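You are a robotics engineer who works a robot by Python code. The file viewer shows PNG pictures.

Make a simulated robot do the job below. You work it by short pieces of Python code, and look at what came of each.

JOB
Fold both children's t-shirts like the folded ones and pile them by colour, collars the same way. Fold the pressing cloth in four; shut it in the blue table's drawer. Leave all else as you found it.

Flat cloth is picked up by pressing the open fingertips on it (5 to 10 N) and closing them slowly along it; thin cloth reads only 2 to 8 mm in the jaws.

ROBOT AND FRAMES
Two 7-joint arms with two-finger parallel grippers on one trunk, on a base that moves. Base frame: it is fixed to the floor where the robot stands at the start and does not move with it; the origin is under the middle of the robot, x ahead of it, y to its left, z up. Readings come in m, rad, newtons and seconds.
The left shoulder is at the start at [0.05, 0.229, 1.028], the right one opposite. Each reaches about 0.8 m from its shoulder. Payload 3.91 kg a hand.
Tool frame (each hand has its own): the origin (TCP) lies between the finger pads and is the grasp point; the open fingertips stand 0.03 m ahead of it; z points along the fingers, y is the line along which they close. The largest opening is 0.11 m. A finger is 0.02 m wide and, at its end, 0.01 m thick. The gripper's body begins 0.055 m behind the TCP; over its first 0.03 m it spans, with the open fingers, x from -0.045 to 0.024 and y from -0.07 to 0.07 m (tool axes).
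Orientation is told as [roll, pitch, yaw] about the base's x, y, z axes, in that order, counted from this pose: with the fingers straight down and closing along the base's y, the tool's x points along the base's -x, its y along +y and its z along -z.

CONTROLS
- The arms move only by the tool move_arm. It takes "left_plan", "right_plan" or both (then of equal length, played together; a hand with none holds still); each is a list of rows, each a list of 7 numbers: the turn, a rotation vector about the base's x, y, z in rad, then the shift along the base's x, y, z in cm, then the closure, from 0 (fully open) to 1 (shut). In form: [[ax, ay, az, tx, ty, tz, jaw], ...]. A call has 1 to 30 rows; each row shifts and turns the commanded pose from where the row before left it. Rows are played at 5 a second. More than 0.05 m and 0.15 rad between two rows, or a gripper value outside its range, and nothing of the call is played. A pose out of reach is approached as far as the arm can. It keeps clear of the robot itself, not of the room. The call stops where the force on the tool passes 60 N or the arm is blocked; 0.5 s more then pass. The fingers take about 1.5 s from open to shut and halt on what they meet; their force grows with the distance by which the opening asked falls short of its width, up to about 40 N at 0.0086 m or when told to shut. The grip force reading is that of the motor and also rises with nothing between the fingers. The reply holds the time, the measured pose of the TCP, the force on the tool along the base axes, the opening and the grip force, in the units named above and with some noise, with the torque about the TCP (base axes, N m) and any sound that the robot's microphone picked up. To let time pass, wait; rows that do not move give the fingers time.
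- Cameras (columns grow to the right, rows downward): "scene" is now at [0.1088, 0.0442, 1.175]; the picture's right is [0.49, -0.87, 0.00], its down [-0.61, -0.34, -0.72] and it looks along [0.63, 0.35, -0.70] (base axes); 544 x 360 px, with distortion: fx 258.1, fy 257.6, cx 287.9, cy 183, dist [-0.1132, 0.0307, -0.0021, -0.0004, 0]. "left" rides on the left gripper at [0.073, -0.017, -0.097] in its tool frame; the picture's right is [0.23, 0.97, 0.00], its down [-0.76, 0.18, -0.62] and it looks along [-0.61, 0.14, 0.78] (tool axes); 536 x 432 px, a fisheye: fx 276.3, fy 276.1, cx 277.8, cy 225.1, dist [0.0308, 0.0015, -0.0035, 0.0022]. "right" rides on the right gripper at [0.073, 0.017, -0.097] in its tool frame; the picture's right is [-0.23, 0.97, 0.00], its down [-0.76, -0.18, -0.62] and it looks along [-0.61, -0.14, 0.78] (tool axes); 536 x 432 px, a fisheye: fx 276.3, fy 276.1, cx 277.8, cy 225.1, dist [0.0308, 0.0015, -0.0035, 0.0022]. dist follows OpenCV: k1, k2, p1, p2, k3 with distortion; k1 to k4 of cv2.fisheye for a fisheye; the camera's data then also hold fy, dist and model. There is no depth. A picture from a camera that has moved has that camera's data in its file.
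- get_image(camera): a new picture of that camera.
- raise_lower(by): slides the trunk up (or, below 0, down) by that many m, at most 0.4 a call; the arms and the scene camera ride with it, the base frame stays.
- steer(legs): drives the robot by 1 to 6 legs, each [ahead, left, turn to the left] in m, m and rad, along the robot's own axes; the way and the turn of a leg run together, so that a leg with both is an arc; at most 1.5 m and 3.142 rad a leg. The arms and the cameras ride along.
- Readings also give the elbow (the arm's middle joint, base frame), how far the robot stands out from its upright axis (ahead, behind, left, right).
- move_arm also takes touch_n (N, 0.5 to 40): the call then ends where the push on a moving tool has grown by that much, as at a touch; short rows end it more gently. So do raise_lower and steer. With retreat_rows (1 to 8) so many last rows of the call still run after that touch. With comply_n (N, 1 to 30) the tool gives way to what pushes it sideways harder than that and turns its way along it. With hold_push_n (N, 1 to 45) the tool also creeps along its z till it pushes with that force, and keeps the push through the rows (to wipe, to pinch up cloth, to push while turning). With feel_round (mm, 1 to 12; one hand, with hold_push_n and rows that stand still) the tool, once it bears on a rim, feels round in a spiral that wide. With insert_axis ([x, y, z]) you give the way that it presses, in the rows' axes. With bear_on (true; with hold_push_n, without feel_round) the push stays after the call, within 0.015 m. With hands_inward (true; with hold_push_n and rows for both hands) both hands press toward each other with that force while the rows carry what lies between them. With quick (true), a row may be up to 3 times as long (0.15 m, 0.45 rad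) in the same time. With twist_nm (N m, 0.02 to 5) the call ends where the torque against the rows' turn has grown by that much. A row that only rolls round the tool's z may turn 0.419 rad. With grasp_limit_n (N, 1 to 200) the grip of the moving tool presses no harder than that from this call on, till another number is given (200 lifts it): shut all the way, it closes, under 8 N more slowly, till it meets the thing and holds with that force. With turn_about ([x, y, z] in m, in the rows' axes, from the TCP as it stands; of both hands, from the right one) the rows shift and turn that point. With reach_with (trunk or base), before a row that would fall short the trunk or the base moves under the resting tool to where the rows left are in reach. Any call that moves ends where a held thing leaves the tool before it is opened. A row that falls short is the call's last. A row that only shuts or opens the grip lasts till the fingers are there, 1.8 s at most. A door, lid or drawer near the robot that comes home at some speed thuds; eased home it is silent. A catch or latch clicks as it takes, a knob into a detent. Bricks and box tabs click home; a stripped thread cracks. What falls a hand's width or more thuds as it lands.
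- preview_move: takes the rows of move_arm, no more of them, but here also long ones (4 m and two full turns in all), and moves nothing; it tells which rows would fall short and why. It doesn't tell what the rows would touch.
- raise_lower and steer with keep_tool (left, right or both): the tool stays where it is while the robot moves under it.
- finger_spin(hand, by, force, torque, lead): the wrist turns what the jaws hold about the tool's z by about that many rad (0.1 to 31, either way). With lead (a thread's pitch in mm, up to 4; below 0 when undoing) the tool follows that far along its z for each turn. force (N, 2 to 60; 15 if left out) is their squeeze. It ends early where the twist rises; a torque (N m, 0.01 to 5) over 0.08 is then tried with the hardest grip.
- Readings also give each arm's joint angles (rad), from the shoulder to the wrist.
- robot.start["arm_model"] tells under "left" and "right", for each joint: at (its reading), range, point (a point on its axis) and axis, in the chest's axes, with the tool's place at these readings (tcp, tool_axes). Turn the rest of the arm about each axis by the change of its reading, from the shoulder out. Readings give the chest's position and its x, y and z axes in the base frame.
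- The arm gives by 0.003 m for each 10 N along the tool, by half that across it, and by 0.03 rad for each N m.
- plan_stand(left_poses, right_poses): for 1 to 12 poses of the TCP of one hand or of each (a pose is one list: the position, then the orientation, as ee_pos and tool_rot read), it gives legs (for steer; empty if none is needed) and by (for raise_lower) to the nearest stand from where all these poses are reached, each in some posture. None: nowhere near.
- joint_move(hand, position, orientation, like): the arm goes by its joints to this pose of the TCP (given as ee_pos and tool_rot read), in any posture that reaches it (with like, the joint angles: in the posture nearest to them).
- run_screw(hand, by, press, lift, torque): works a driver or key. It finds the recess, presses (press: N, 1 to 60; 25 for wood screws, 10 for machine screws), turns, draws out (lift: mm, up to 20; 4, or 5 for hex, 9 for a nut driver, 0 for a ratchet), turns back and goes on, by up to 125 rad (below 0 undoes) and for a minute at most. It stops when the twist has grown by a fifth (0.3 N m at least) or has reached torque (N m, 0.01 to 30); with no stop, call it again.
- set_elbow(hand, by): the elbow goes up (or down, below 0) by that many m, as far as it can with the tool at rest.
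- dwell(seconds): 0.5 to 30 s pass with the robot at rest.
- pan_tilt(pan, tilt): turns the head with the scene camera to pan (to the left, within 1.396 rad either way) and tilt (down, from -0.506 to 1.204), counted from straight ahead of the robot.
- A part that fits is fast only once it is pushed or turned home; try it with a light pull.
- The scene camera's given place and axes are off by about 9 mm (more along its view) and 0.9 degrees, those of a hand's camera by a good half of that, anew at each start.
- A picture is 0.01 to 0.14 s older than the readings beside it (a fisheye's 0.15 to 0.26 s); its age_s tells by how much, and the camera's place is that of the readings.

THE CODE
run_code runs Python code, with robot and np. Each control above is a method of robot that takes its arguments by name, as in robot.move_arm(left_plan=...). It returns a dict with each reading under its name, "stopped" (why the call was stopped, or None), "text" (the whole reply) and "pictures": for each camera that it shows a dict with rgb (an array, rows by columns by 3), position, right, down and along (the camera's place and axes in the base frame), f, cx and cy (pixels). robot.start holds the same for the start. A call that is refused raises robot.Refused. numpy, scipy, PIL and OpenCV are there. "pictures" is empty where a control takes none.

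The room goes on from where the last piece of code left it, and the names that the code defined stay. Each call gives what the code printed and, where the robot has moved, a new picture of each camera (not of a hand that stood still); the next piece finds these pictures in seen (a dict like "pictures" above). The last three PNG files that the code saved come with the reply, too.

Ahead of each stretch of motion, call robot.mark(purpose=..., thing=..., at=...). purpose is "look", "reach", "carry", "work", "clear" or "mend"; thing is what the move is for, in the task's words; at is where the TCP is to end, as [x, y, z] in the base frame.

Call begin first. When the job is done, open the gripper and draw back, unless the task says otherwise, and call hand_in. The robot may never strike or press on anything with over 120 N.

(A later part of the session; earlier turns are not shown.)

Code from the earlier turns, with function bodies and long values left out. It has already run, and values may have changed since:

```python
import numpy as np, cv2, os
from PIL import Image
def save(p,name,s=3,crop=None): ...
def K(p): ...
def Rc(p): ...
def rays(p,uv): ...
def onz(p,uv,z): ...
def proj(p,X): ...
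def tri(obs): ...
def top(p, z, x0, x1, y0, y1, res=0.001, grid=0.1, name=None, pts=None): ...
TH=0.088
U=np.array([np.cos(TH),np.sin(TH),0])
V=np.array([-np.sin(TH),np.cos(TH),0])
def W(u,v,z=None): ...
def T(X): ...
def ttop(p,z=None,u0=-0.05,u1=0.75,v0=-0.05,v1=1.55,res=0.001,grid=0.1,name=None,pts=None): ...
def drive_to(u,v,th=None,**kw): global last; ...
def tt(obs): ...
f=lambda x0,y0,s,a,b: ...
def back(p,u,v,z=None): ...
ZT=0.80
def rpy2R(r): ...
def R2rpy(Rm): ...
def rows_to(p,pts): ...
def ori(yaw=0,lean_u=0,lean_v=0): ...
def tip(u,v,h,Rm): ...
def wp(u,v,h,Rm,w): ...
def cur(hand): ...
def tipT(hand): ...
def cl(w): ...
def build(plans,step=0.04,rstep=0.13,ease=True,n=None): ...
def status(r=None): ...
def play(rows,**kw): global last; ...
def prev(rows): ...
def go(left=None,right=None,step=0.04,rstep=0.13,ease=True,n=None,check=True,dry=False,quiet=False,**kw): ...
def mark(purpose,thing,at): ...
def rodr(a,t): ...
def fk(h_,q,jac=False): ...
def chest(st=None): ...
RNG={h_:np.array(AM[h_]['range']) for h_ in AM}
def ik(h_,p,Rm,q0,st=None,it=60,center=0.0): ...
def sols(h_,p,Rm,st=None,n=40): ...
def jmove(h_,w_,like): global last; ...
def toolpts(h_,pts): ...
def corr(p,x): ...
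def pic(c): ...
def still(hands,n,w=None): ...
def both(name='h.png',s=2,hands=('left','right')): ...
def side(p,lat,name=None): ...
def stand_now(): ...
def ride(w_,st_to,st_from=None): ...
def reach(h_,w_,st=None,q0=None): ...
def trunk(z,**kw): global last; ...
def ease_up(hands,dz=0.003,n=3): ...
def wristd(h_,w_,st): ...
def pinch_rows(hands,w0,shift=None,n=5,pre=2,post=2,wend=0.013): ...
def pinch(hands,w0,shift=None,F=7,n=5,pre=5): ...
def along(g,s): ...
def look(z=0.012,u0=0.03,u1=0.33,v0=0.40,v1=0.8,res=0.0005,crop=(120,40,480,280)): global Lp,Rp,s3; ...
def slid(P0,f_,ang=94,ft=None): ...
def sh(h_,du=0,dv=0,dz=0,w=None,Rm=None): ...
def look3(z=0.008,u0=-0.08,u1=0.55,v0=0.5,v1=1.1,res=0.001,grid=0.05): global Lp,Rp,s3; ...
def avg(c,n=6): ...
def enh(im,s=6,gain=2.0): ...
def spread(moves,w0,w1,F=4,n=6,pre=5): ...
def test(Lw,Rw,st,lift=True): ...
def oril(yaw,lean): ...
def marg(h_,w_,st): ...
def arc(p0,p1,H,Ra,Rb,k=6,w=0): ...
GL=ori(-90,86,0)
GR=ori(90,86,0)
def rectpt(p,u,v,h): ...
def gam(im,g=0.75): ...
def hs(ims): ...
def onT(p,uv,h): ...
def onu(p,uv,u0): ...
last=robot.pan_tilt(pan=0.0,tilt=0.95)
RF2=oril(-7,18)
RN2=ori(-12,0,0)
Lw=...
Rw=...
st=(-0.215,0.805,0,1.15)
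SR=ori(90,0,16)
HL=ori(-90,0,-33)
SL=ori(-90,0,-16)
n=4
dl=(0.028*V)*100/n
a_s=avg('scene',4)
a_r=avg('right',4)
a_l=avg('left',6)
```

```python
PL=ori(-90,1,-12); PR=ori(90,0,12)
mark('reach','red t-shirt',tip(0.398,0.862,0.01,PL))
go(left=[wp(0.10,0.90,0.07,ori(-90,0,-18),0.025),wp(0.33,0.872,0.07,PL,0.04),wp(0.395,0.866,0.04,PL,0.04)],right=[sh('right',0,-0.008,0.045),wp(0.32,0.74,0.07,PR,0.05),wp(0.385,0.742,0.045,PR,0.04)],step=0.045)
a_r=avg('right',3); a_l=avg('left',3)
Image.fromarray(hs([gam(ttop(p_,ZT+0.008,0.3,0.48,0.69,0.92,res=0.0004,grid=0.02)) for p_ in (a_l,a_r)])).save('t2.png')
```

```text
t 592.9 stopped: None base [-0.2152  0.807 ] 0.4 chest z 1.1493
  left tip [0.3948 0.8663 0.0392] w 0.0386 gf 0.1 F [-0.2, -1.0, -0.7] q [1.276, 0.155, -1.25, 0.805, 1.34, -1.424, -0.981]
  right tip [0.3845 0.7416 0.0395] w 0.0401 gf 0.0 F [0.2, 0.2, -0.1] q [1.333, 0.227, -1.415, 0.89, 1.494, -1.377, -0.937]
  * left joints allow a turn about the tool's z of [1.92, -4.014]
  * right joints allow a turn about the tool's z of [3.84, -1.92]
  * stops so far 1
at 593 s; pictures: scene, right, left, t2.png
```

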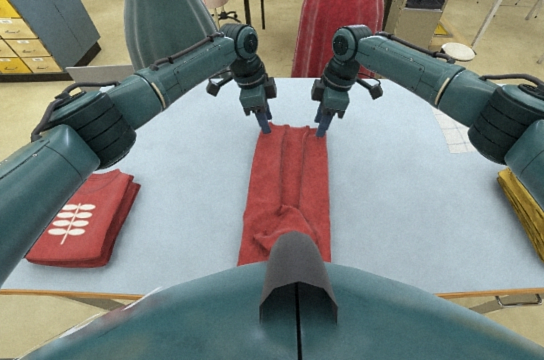

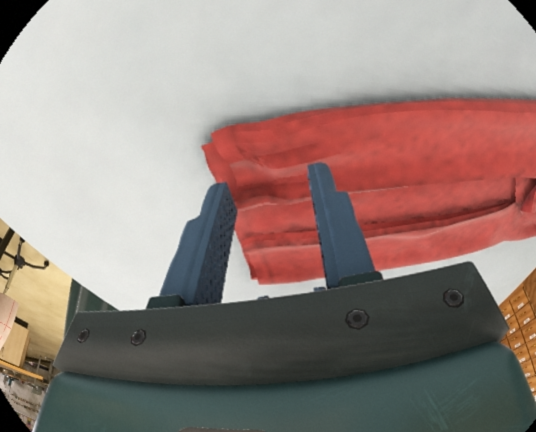

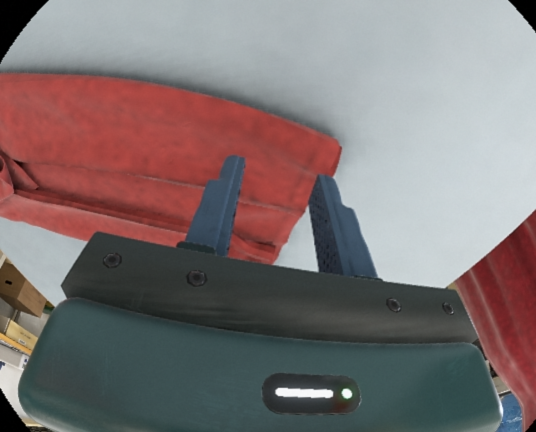

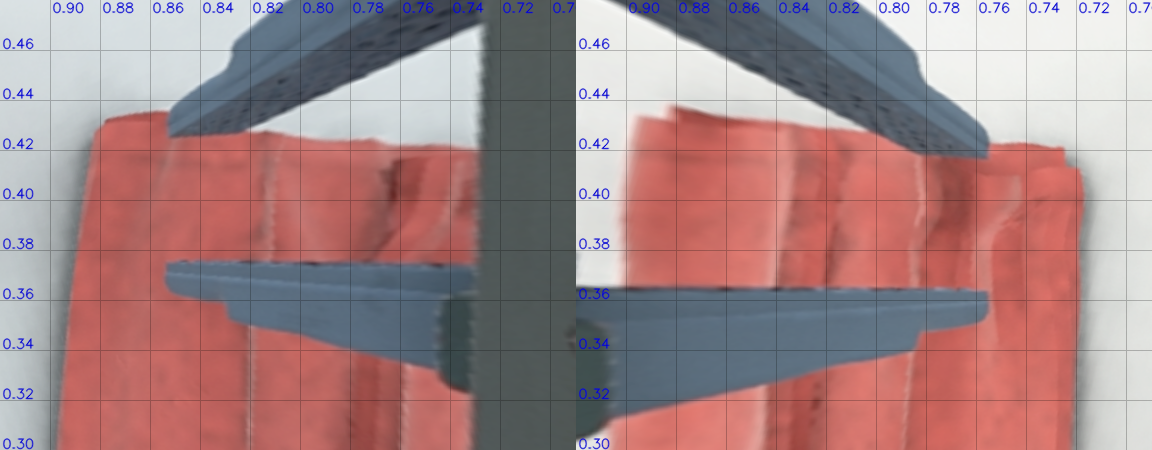

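```python
go(left=[wp(0.402,0.864,0.014,PL,0.04)],right=[wp(0.386,0.743,0.016,PR,0.04)],n=3,quiet=True)
pinch(['left','right'],0.04,F=7,pre=3,n=6)
assert last['left_grip_width']>0.001 and last['right_grip_width']>0.001
pl_=tipT('left'); pr_=tipT('right')
mark('work','red t-shirt',tip(0.052,0.882,0.035,PL))
go(left=[wp(0.388,pl_[1]+0.004,0.06,PL,0),wp(0.335,pl_[1]+0.011,0.112,ori(-90,8,-12),0)],right=[wp(0.373,pr_[1],0.06,PR,0),wp(0.325,pr_[1]+0.001,0.108,ori(90,8,12),0)],step=0.03,quiet=True)
drive_to(-0.405,0.812,TH); status()
EL=ori(-90,18,-12); ER=ori(90,18,12)
go(left=[wp(0.092,0.881,0.085,ori(-90,14,-12),0),wp(0.052,0.884,0.035,EL,0)],right=[wp(0.093,0.754,0.085,ori(90,14,12),0),wp(0.054,0.755,0.033,ER,0)],step=0.028)
a_r=avg('right',3); a_l=avg('left',3); a_s=avg('scene',3)
Image.fromarray(hs([gam(ttop(p_,ZT+0.02,-0.06,0.30,0.69,0.95,res=0.0005,grid=0.05)) for p_ in(a_l,a_s,a_r)])).save('t2.png')
```

```text
t 602.7 stopped: None base [-0.2152  0.807 ] 0.4 chest z 1.1494
  left tip [0.4014 0.8611 0.0077] w 0.0044 gf 7.8 F [-1.8, -1.4, 7.5] q [1.248, 0.072, -1.246, 0.632, 1.323, -1.363, -1.077]
  right tip [0.3859 0.7457 0.0071] w 0.0049 gf 4.6 F [0.7, -0.6, 6.7] q [1.279, 0.18, -1.41, 0.799, 1.468, -1.328, -0.99]
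  * left_mean force [-1.59, -1.2, 6.74]
  * right_mean force [0.51, -0.39, 6.32]
  * left joints allow a turn about the tool's z of [1.92, -4.014]
  * right joints allow a turn about the tool's z of [4.014, -1.92]
  * stops so far 1
[-0.1897766967360727, 0.005627812138481565, -0.007000000000000006] None [-0.4092  0.8124  0.    ] 0.085
t 606.4 stopped: None base [-0.4092  0.8124] -0.2 chest z 1.1507
  left tip [0.1462 0.8737 0.1076] w 0.0041 gf 6.8 F [-0.1, -1.2, -0.9] q [1.276, 0.415, -1.22, 1.438, 1.272, -1.506, -0.621]
  right tip [0.1343 0.7472 0.104 ] w 0.0031 gf 40.2 F [0.0, 0.3, -0.2] q [1.377, 0.466, -1.395, 1.494, 1.382, -1.396, -0.559]
  * stops so far 1
t 608.7 stopped: None base [-0.4026  0.8112] -0.3 chest z 1.1507
  left tip [0.0512 0.8832 0.0352] w 0.0042 gf 6.7 F [-0.1, -1.1, -1.3] q [1.042, 0.634, -1.325, 1.965, 0.911, -1.358, -0.293]
  right tip [0.0544 0.7553 0.0333] w 0.0031 gf 40.0 F [0.0, 0.6, 0.1] q [1.203, 0.599, -1.513, 1.923, 0.974, -1.255, -0.209]
  * left joints allow a turn about the tool's z of [3.316, -4.189]
  * right joints allow a turn about the tool's z of [4.014, -3.316]
  * stops so far 1
at 609 s; pictures: scene, right, left, t2.png
```

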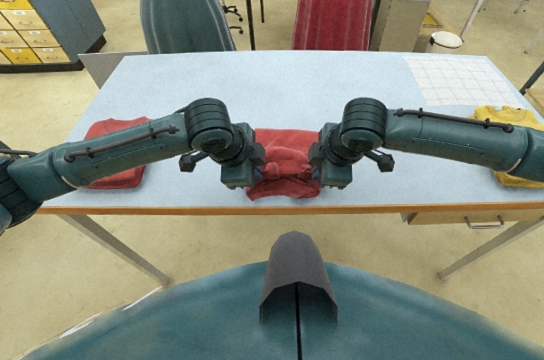

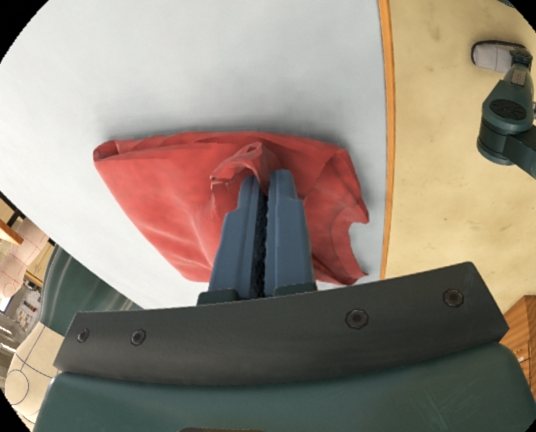

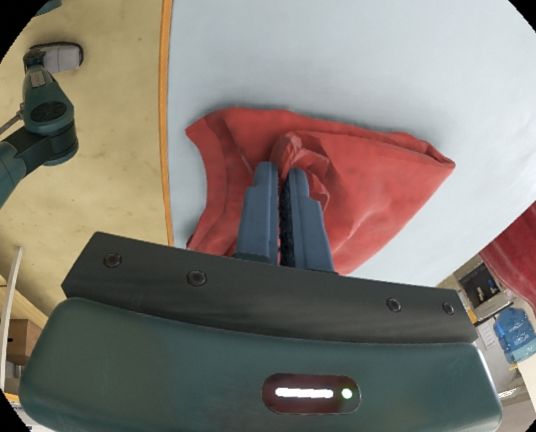

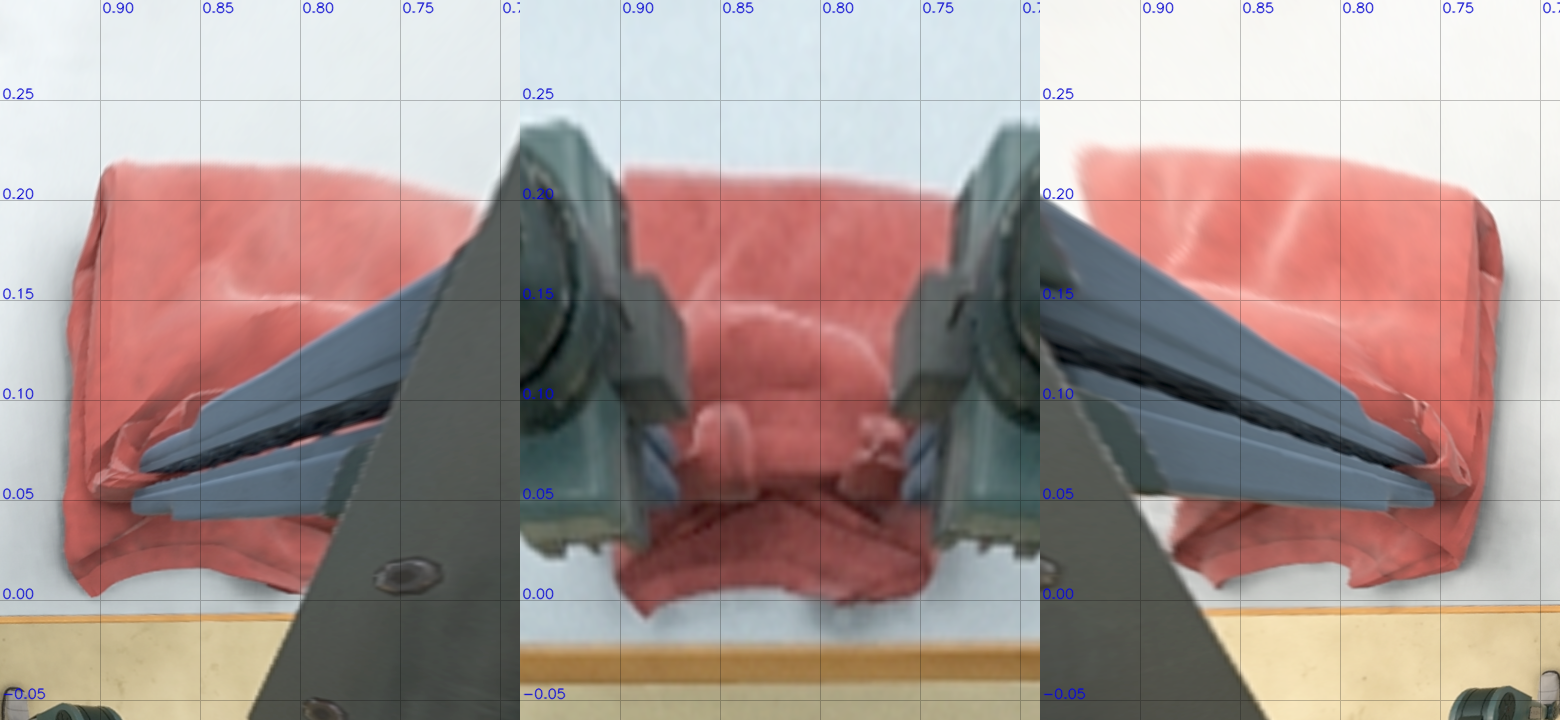

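```python
L0=ori(-90,6,-12); R0_=ori(90,6,12); L1=ori(-90,-10,-12); R1=ori(90,-10,12)
mark('work','red t-shirt',tip(-0.02,0.886,0.03,L1))
Lw=[wp(0.058,0.889,0.031,L0,0),wp(0.058,0.889,0.033,L0,0.025),wp(0.075,0.888,0.056,L1,0.05),wp(0.098,0.884,0.048,L1,0.05),wp(0.096,0.884,0.033,L1,0.05),wp(0.046,0.886,0.031,L1,0.05),wp(-0.02,0.887,0.026,L1,0.05),wp(-0.02,0.89,0.06,ori(-90,0,-12),0.05)]
Rw=[wp(0.064,0.753,0.029,R0_,0),wp(0.064,0.753,0.031,R0_,0.025),wp(0.08,0.753,0.054,R1,0.05),wp(0.10,0.755,0.046,R1,0.05),wp(0.098,0.755,0.03,R1,0.05),wp(0.046,0.757,0.028,R1,0.05),wp(-0.02,0.759,0.025,R1,0.05),wp(-0.02,0.755,0.06,ori(90,0,12),0.05)]
go(left=Lw,right=Rw,step=0.022)
a_r=avg('right',3); a_l=avg('left',3); a_s=avg('scene',3)
Image.fromarray(hs([gam(ttop(p_,ZT+0.02,-0.06,0.30,0.69,0.95,res=0.0005,grid=0.05)) for p_ in(a_l,a_s,a_r)])).save('t2.png')
```

```text
t 612.5 stopped: None base [-0.4026  0.8112] -0.3 chest z 1.1511
  left tip [-0.0192  0.8904  0.0596] w 0.0498 gf 0.1 F [-0.3, -0.9, -1.2] q [1.082, 0.656, -1.265, 2.019, 1.279, -1.531, -0.281]
  right tip [-0.0196  0.7552  0.0598] w 0.0504 gf 0.1 F [0.1, 0.1, -0.2] q [1.251, 0.611, -1.461, 1.988, 1.347, -1.405, -0.216]
  * left joints allow a turn about the tool's z of [2.793, -3.491]
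  * right joints allow a turn about the tool's z of [3.491, -2.793]
  * stops so far 1
at 613 s; pictures: scene, right, left, t2.png
```

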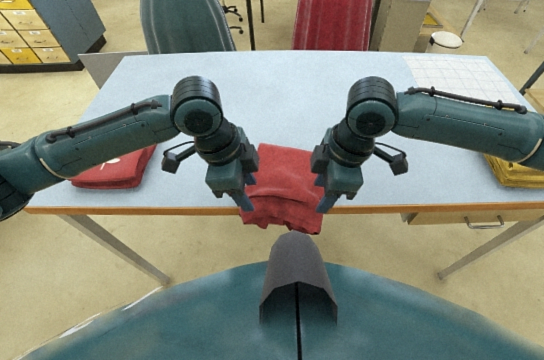

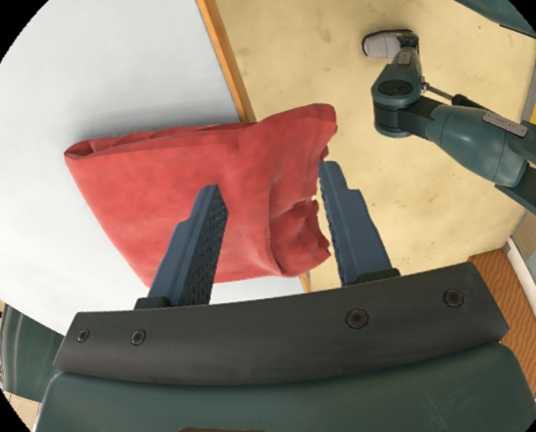

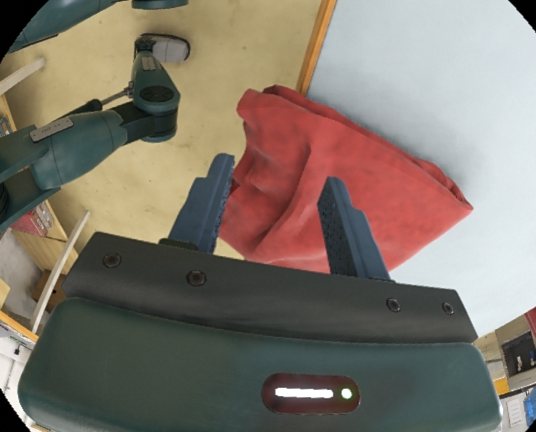

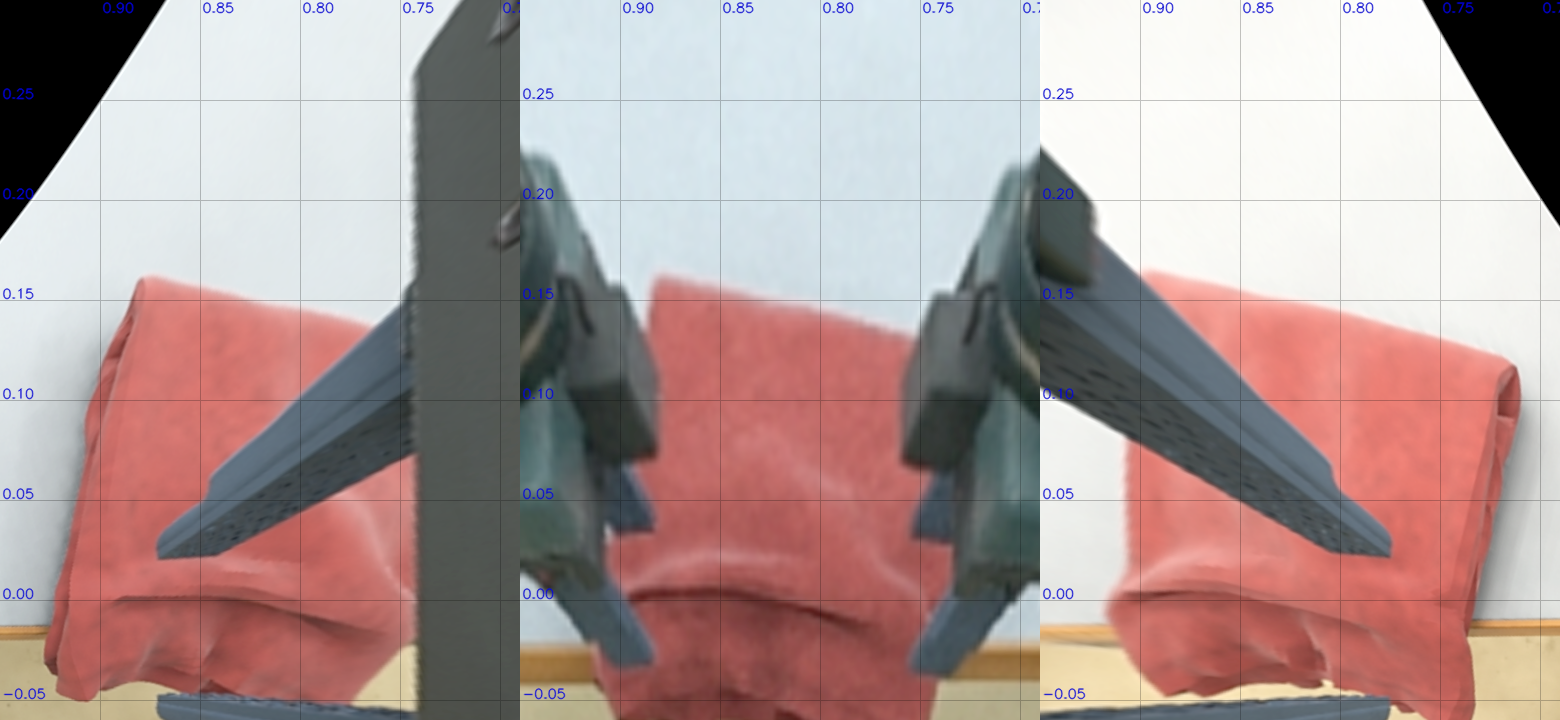

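```python
SL=ori(-90,0,-12); SR=ori(90,0,12)
mark('mend','red t-shirt',tip(0.11,0.76,0.012,SR))
go(left=[wp(0.06,0.875,0.065,SL,0.04),wp(0.098,0.868,0.05,SL,0.04),wp(0.10,0.868,0.02,SL,0.04)],right=[wp(0.04,0.748,0.065,SR,0.04),wp(0.068,0.745,0.05,SR,0.04),wp(0.07,0.745,0.02,SR,0.04)],step=0.03,quiet=True)
n=5
dl=(0.008*U+0.016*V)*100/n; dr=(0.036*U+0.013*V)*100/n
rows={'left_plan':[[0,0,0,0,0,0,cl(0.04)]]*4+[[0,0,0,*map(float,dl),cl(0.04)]]*n,'right_plan':[[0,0,0,0,0,0,cl(0.04)]]*4+[[0,0,0,*map(float,dr),cl(0.04)]]*n}
play(rows,hold_push_n=5); status()
go(left=[sh('left',0,0.004,0.04),wp(0.06,0.89,0.09,ori(-90,15,-8),0.06)],right=[sh('right',0,-0.004,0.04),wp(0.06,0.755,0.09,ori(90,15,8),0.06)],step=0.04)
a_r=avg('right',4); a_l=avg('left',4); a_s=avg('scene',4)
Image.fromarray(hs([gam(ttop(p_,ZT+0.012,-0.1,0.24,0.69,0.95,res=0.0005,grid=0.05)) for p_ in(a_l,a_s,a_r)])).save('t2.png')
```

```text
t 617.0 stopped: None base [-0.4026  0.8112] -0.3 chest z 1.151
  left tip [0.1075 0.8794 0.0133] w 0.0392 gf 0.0 F [-1.3, -2.9, 6.2] q [1.11, 0.429, -1.264, 1.407, 1.276, -1.429, -0.67]
  right tip [0.1051 0.7591 0.0126] w 0.0394 gf 0.1 F [-1.0, -0.1, 2.2] q [1.229, 0.408, -1.45, 1.389, 1.389, -1.321, -0.621]
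  * left joints allow a turn about the tool's z of [2.269, -4.363]
  * right joints allow a turn about the tool's z of [3.665, -2.269]
  * stops so far 1
t 619.1 stopped: None base [-0.4026  0.8112] -0.3 chest z 1.1513
  left tip [0.0596 0.8929 0.0861] w 0.0599 gf 0.1 F [-0.3, -0.7, -1.3] q [1.161, 0.599, -1.267, 1.936, 1.068, -1.532, -0.318]
  right tip [0.0604 0.7559 0.0887] w 0.06 gf 0.0 F [0.1, 0.3, -0.1] q [1.332, 0.545, -1.461, 1.894, 1.148, -1.421, -0.237]
  * left joints allow a turn about the tool's z of [2.793, -3.665]
  * right joints allow a turn about the tool's z of [3.665, -2.793]
  * stops so far 1
at 619 s; pictures: scene, right, left, t2.png
```

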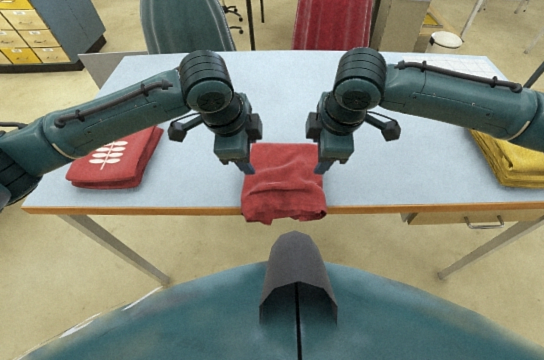

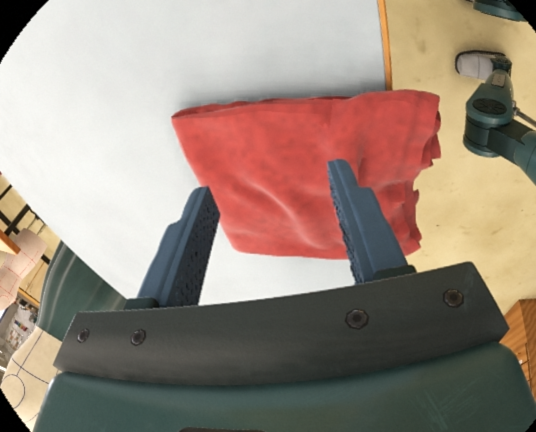

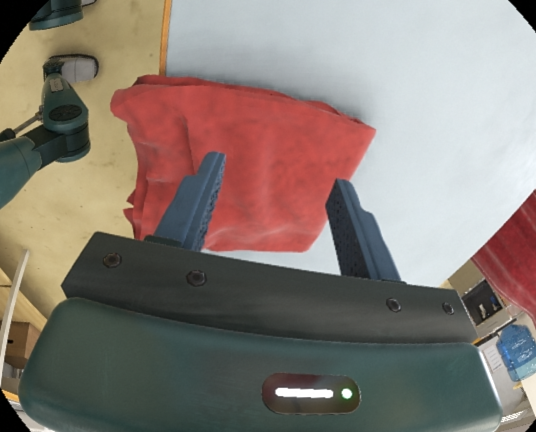

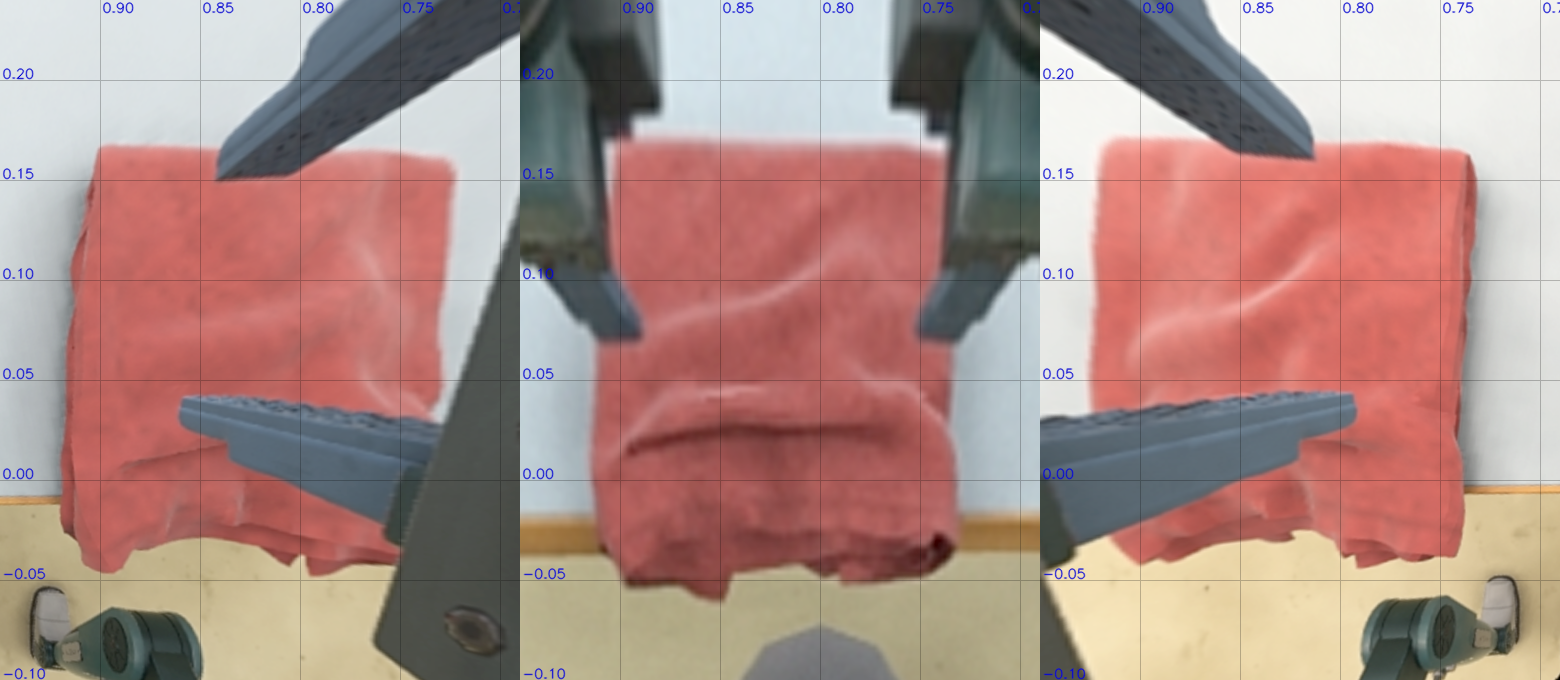

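```python
mark('reach','red t-shirt',tip(-0.085,0.893,0.0,GL))
drive_to(-0.53,0.825,TH)
go(left=[wp(-0.09,0.895,0.05,ori(-90,58,-4),0.085),wp(-0.085,0.894,0.002,GL,0.09)],right=[wp(-0.09,0.76,0.05,ori(90,58,4),0.085),wp(-0.085,0.761,0.002,GR,0.09)],step=0.04,rstep=0.145)
a_r=avg('right',3); a_l=avg('left',3); a_s=avg('scene',3)
Image.fromarray(hs([enh(gam(a_l['rgb'][30:290,150:400]),3,1.5),enh(gam(a_r['rgb'][30:290,160:410]),3,1.5)])).save('l.png'); save(gam(a_s['rgb']),'s.png',5,(220,90,360,220))
```

```text
[-0.1274716249652841, 0.013462564262036656, 0.0049999999999999906] None [-0.5281  0.8294  0.    ] 0.086
t 623.3 stopped: None base [-0.529   0.8267] 0.1 chest z 1.1512
  left tip [-0.0854  0.8942  0.0015] w 0.091 gf 0.1 F [0.2, -1.1, -1.7] q [0.766, 0.433, -1.909, 1.799, -0.833, -1.653, 0.374]
  right tip [-0.0851  0.7609  0.0015] w 0.091 gf 0.1 F [-0.3, 0.8, 0.4] q [0.908, 0.37, -2.086, 1.796, -0.707, -1.758, 0.48]
  * left joints allow a turn about the tool's z of [3.84, -2.967]
  * right joints allow a turn about the tool's z of [2.793, -3.84]
  * stops so far 1
at 623 s; pictures: scene, right, left, l.png, s.png
```

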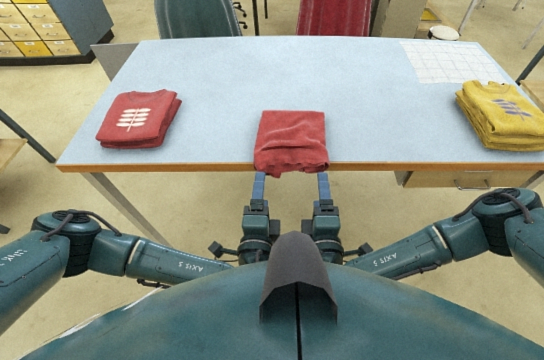

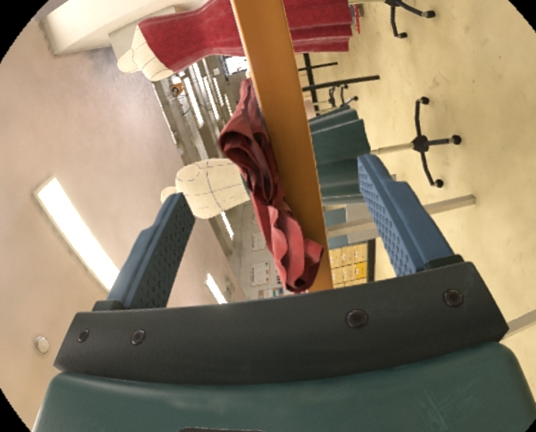

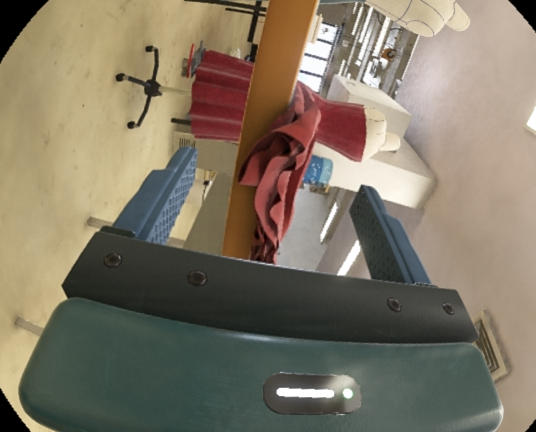

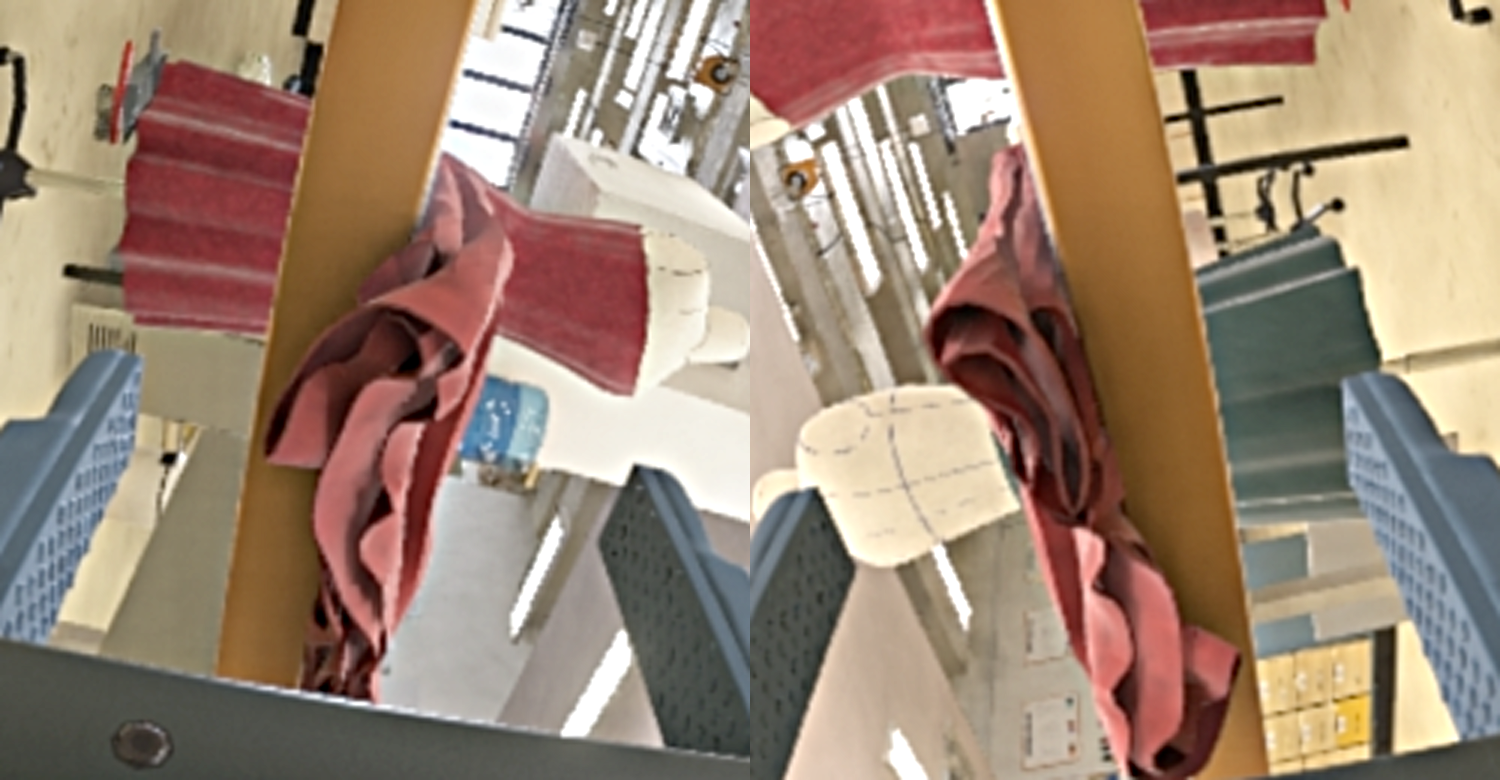

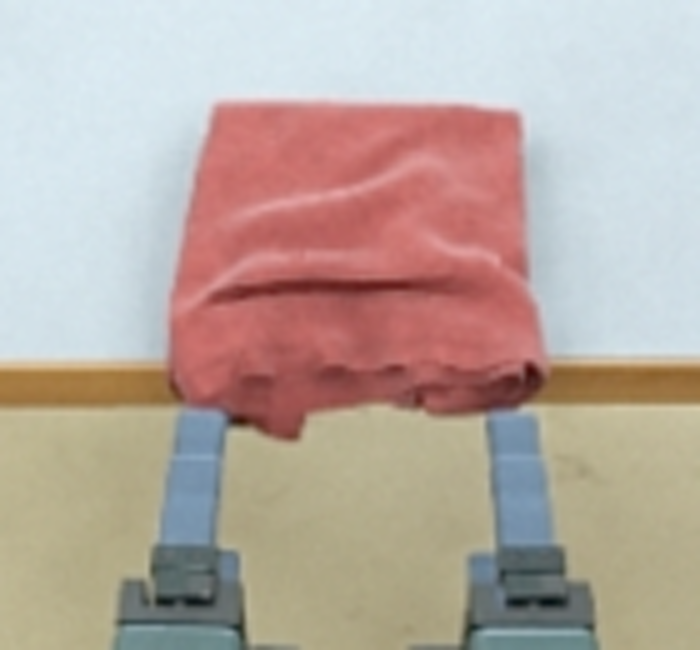

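```python
mark('reach','red t-shirt',tip(-0.013,0.893,0.008,GL))
go(left=[wp(-0.055,0.893,-0.002,GL,0.09),wp(-0.0135,0.893,-0.002,GL,0.09),wp(-0.013,0.893,0.008,GL,0.012),wp(-0.013,0.893,0.008,GL,0.0)],right=[wp(-0.055,0.762,-0.002,GR,0.09),wp(-0.0105,0.762,-0.002,GR,0.09),wp(-0.01,0.762,0.009,GR,0.012),wp(-0.01,0.762,0.009,GR,0.0)],step=0.022,quiet=True)
play(still(['left','right'],2)); status()
a_r=avg('right',3); a_l=avg('left',3); a_s=avg('scene',3)
Image.fromarray(hs([enh(gam(a_l['rgb'][50:270,180:380]),3.5,1.5),enh(gam(a_r['rgb'][50:270,170:370]),3.5,1.5)])).save('l.png'); save(gam(a_s['rgb']),'s.png',5,(220,90,360,220))
```

```text
t 632.8 stopped: None base [-0.529   0.8267] 0.1 chest z 1.1511
  left tip [-0.0129  0.8929  0.008 ] w 0.0053 gf 40.1 F [0.4, -0.9, -1.3] q [0.853, 0.405, -1.836, 1.655, -0.728, -1.491, 0.398]
  right tip [-0.01    0.762   0.0092] w 0.0079 gf 4.0 F [0.0, 0.8, 0.3] q [0.977, 0.37, -1.988, 1.656, -0.62, -1.553, 0.496]
  * left_mean force [0.4, -1.02, -1.28]
  * right_mean force [-0.05, 0.89, 0.35]
  * left joints allow a turn about the tool's z of [3.84, -2.967]
  * right joints allow a turn about the tool's z of [2.967, -3.84]
  * stops so far 1
at 633 s; pictures: scene, right, left, l.png, s.png
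```

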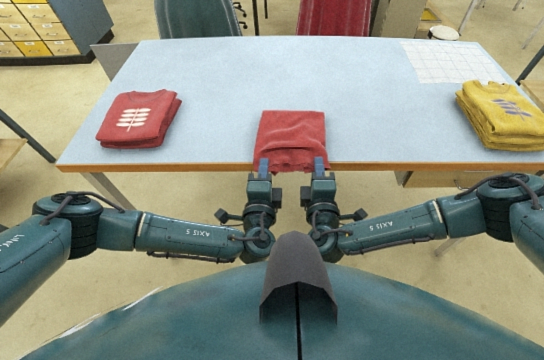

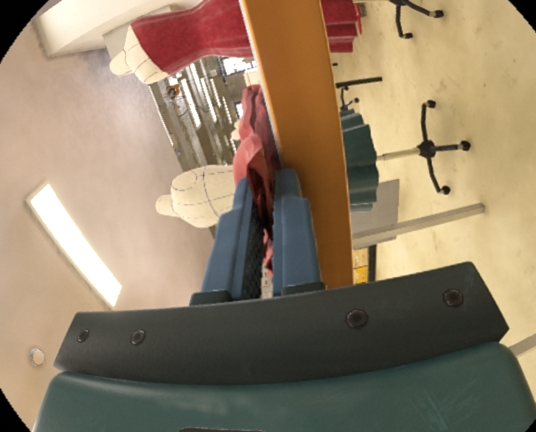

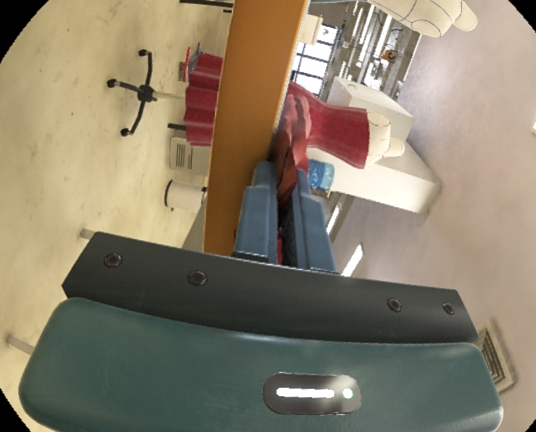

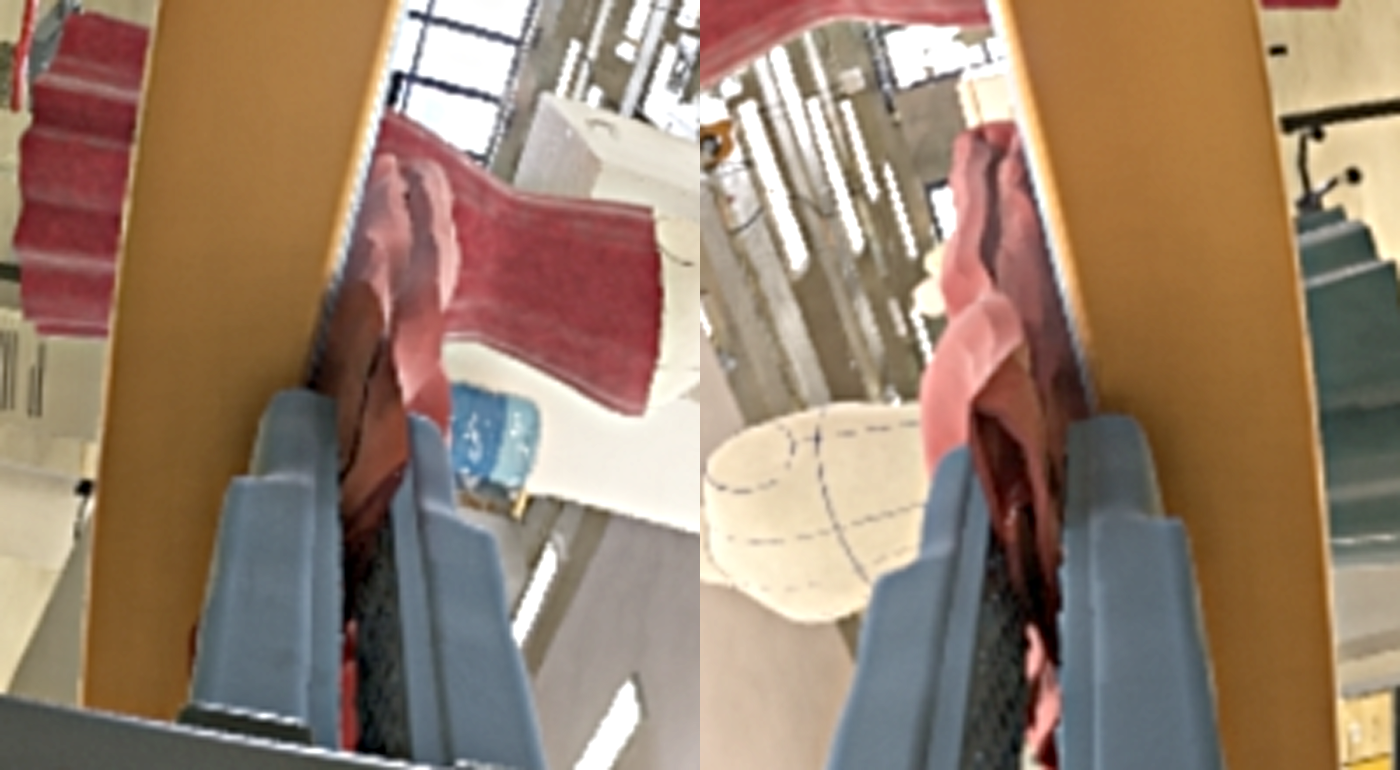

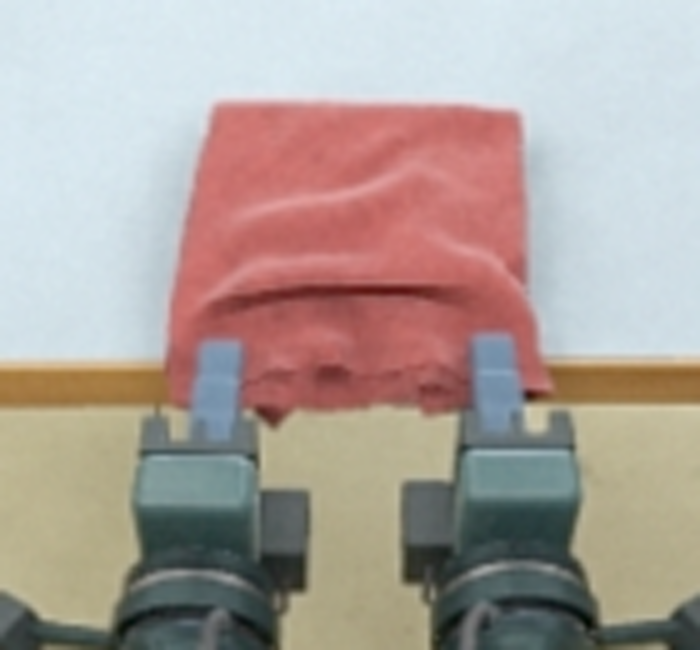

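```python
mark('carry','red t-shirt',tip(0.0,0.893,0.27,ori(-90,30,0)))
P=[(-0.012,0.04,80),(0.002,0.09,68)]
go(left=[wp(u_,0.894,h_,ori(-90,l_,-4*(86-l_)/56),0) for u_,h_,l_ in P],right=[wp(u_+0.002,0.7605,h_,ori(90,l_,4*(86-l_)/56),0) for u_,h_,l_ in P],step=0.025,rstep=0.11)
a_r=avg('right',3); a_l=avg('left',3); a_s=avg('scene',3)
Image.fromarray(hs([enh(gam(a_l['rgb'][30:290,130:390]),3,1.5),enh(gam(a_r['rgb'][30:290,170:430]),3,1.5)])).save('l.png'); save(gam(a_s['rgb']),'s.png',5,(220,70,360,200))
```

```text
t 634.4 stopped: None base [-0.529   0.8267] 0.1 chest z 1.151
  left tip [0.0019 0.894  0.0901] w 0.0053 gf 39.9 F [0.2, -1.0, -1.8] q [1.059, 0.522, -1.637, 1.988, -0.162, -1.456, 0.086]
  right tip [0.004  0.7605 0.0904] w 0.0058 gf 39.3 F [-0.1, 1.0, -0.2] q [1.206, 0.503, -1.796, 1.981, -0.094, -1.471, 0.211]
  * left joints allow a turn about the tool's z of [4.014, -3.665]
  * right joints allow a turn about the tool's z of [3.84, -4.014]
  * stops so far 1
at 635 s; pictures: scene, right, left, l.png, s.png
```

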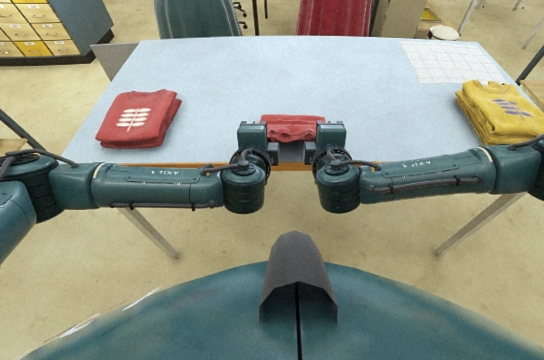

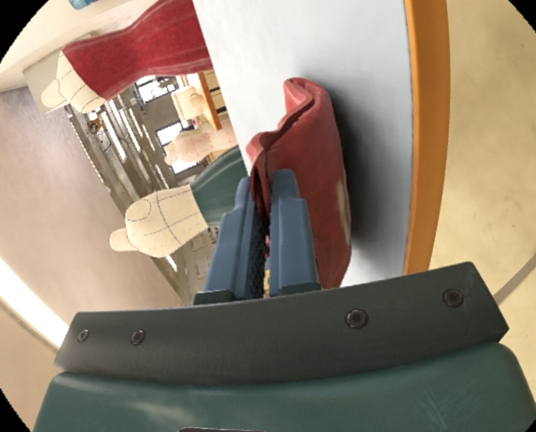

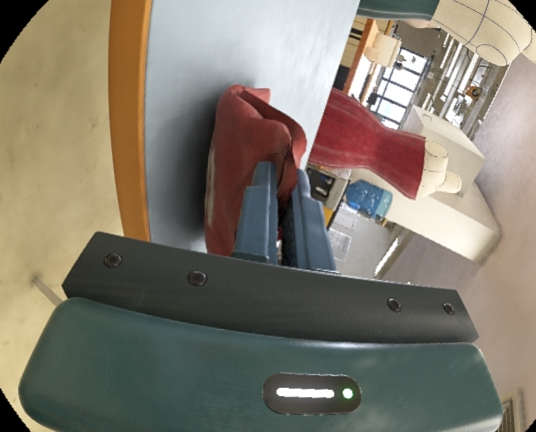

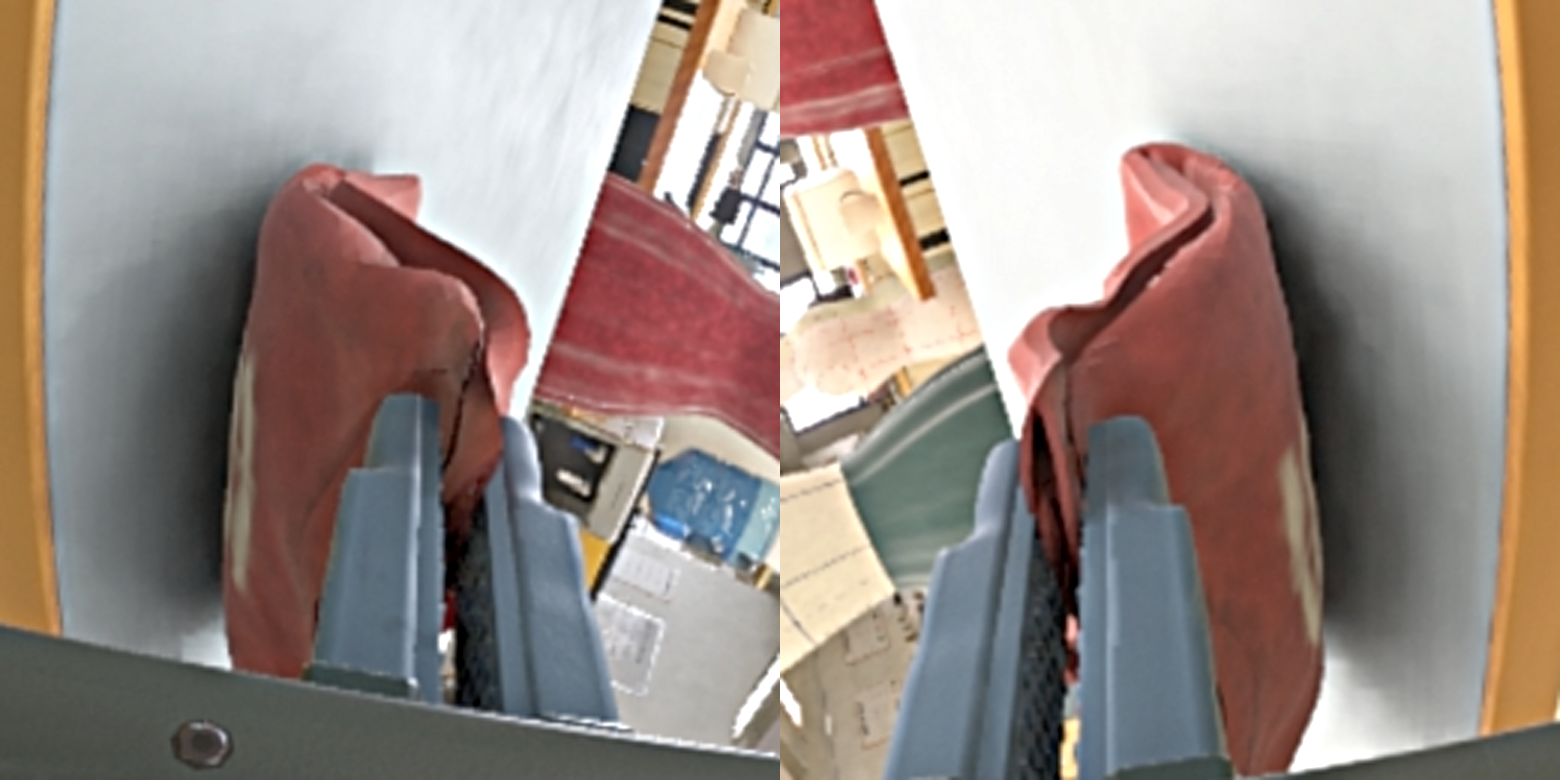

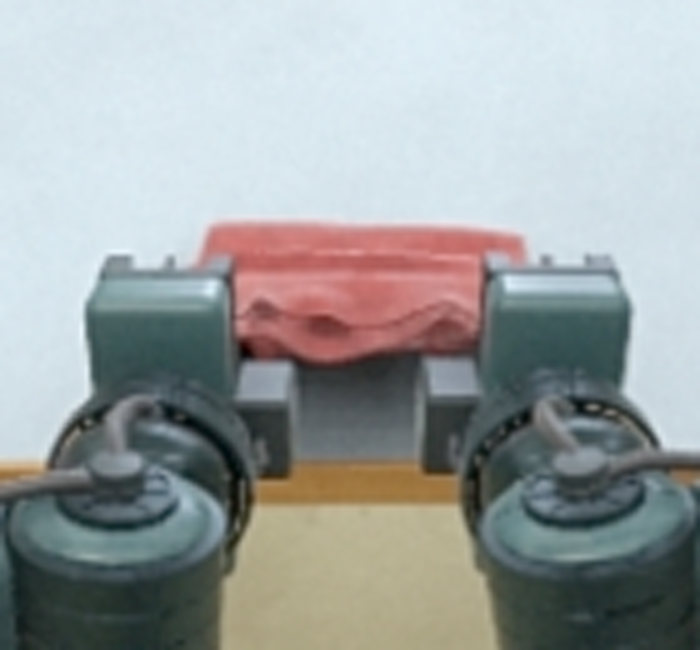

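```python
P=[(0.012,0.15,54),(0.012,0.215,41),(0.0,0.275,30)]
go(left=[wp(u_,0.895,h_,ori(-90,l_,-4*(86-l_)/56),0) for u_,h_,l_ in P],right=[wp(u_,0.7595,h_,ori(90,l_,4*(86-l_)/56),0) for u_,h_,l_ in P],step=0.03,rstep=0.11,quiet=True)
mark('carry','red t-shirt',tip(0.2,1.32,0.275,ori(-90,30,0)))
drive_to(-0.32,1.25,TH); status()
a_r=avg('right',4); a_l=avg('left',4); a_s=avg('scene',4)
Image.fromarray(hs([gam(ttop(p_,ZT+0.04,-0.02,0.31,1.12,1.39,res=0.0005,grid=0.05)) for p_ in(a_l,a_s,a_r)])).save('t2.png')
save(gam(a_s['rgb']),'s.png',4,(190,10,400,250))
```

```text
[0.20920370063506422, 0.42320534708438245, -0.0010000000000000009] None [-0.3234  1.2509  0.    ] 0.107
t 641.6 stopped: None base [-0.3234  1.2509] 1.1 chest z 1.1508
  left tip [0.2094 1.331  0.274 ] w 0.0052 gf 40.0 F [0.0, -0.7, -1.8] q [1.511, 0.438, -1.129, 1.777, 1.11, -1.758, -0.386]
  right tip [0.2104 1.1955 0.2749] w 0.0056 gf 38.6 F [-0.1, 0.6, -0.4] q [1.642, 0.482, -1.292, 1.782, 1.216, -1.644, -0.328]
  * stops so far 1
at 642 s; pictures: scene, right, left, t2.png, s.png
```

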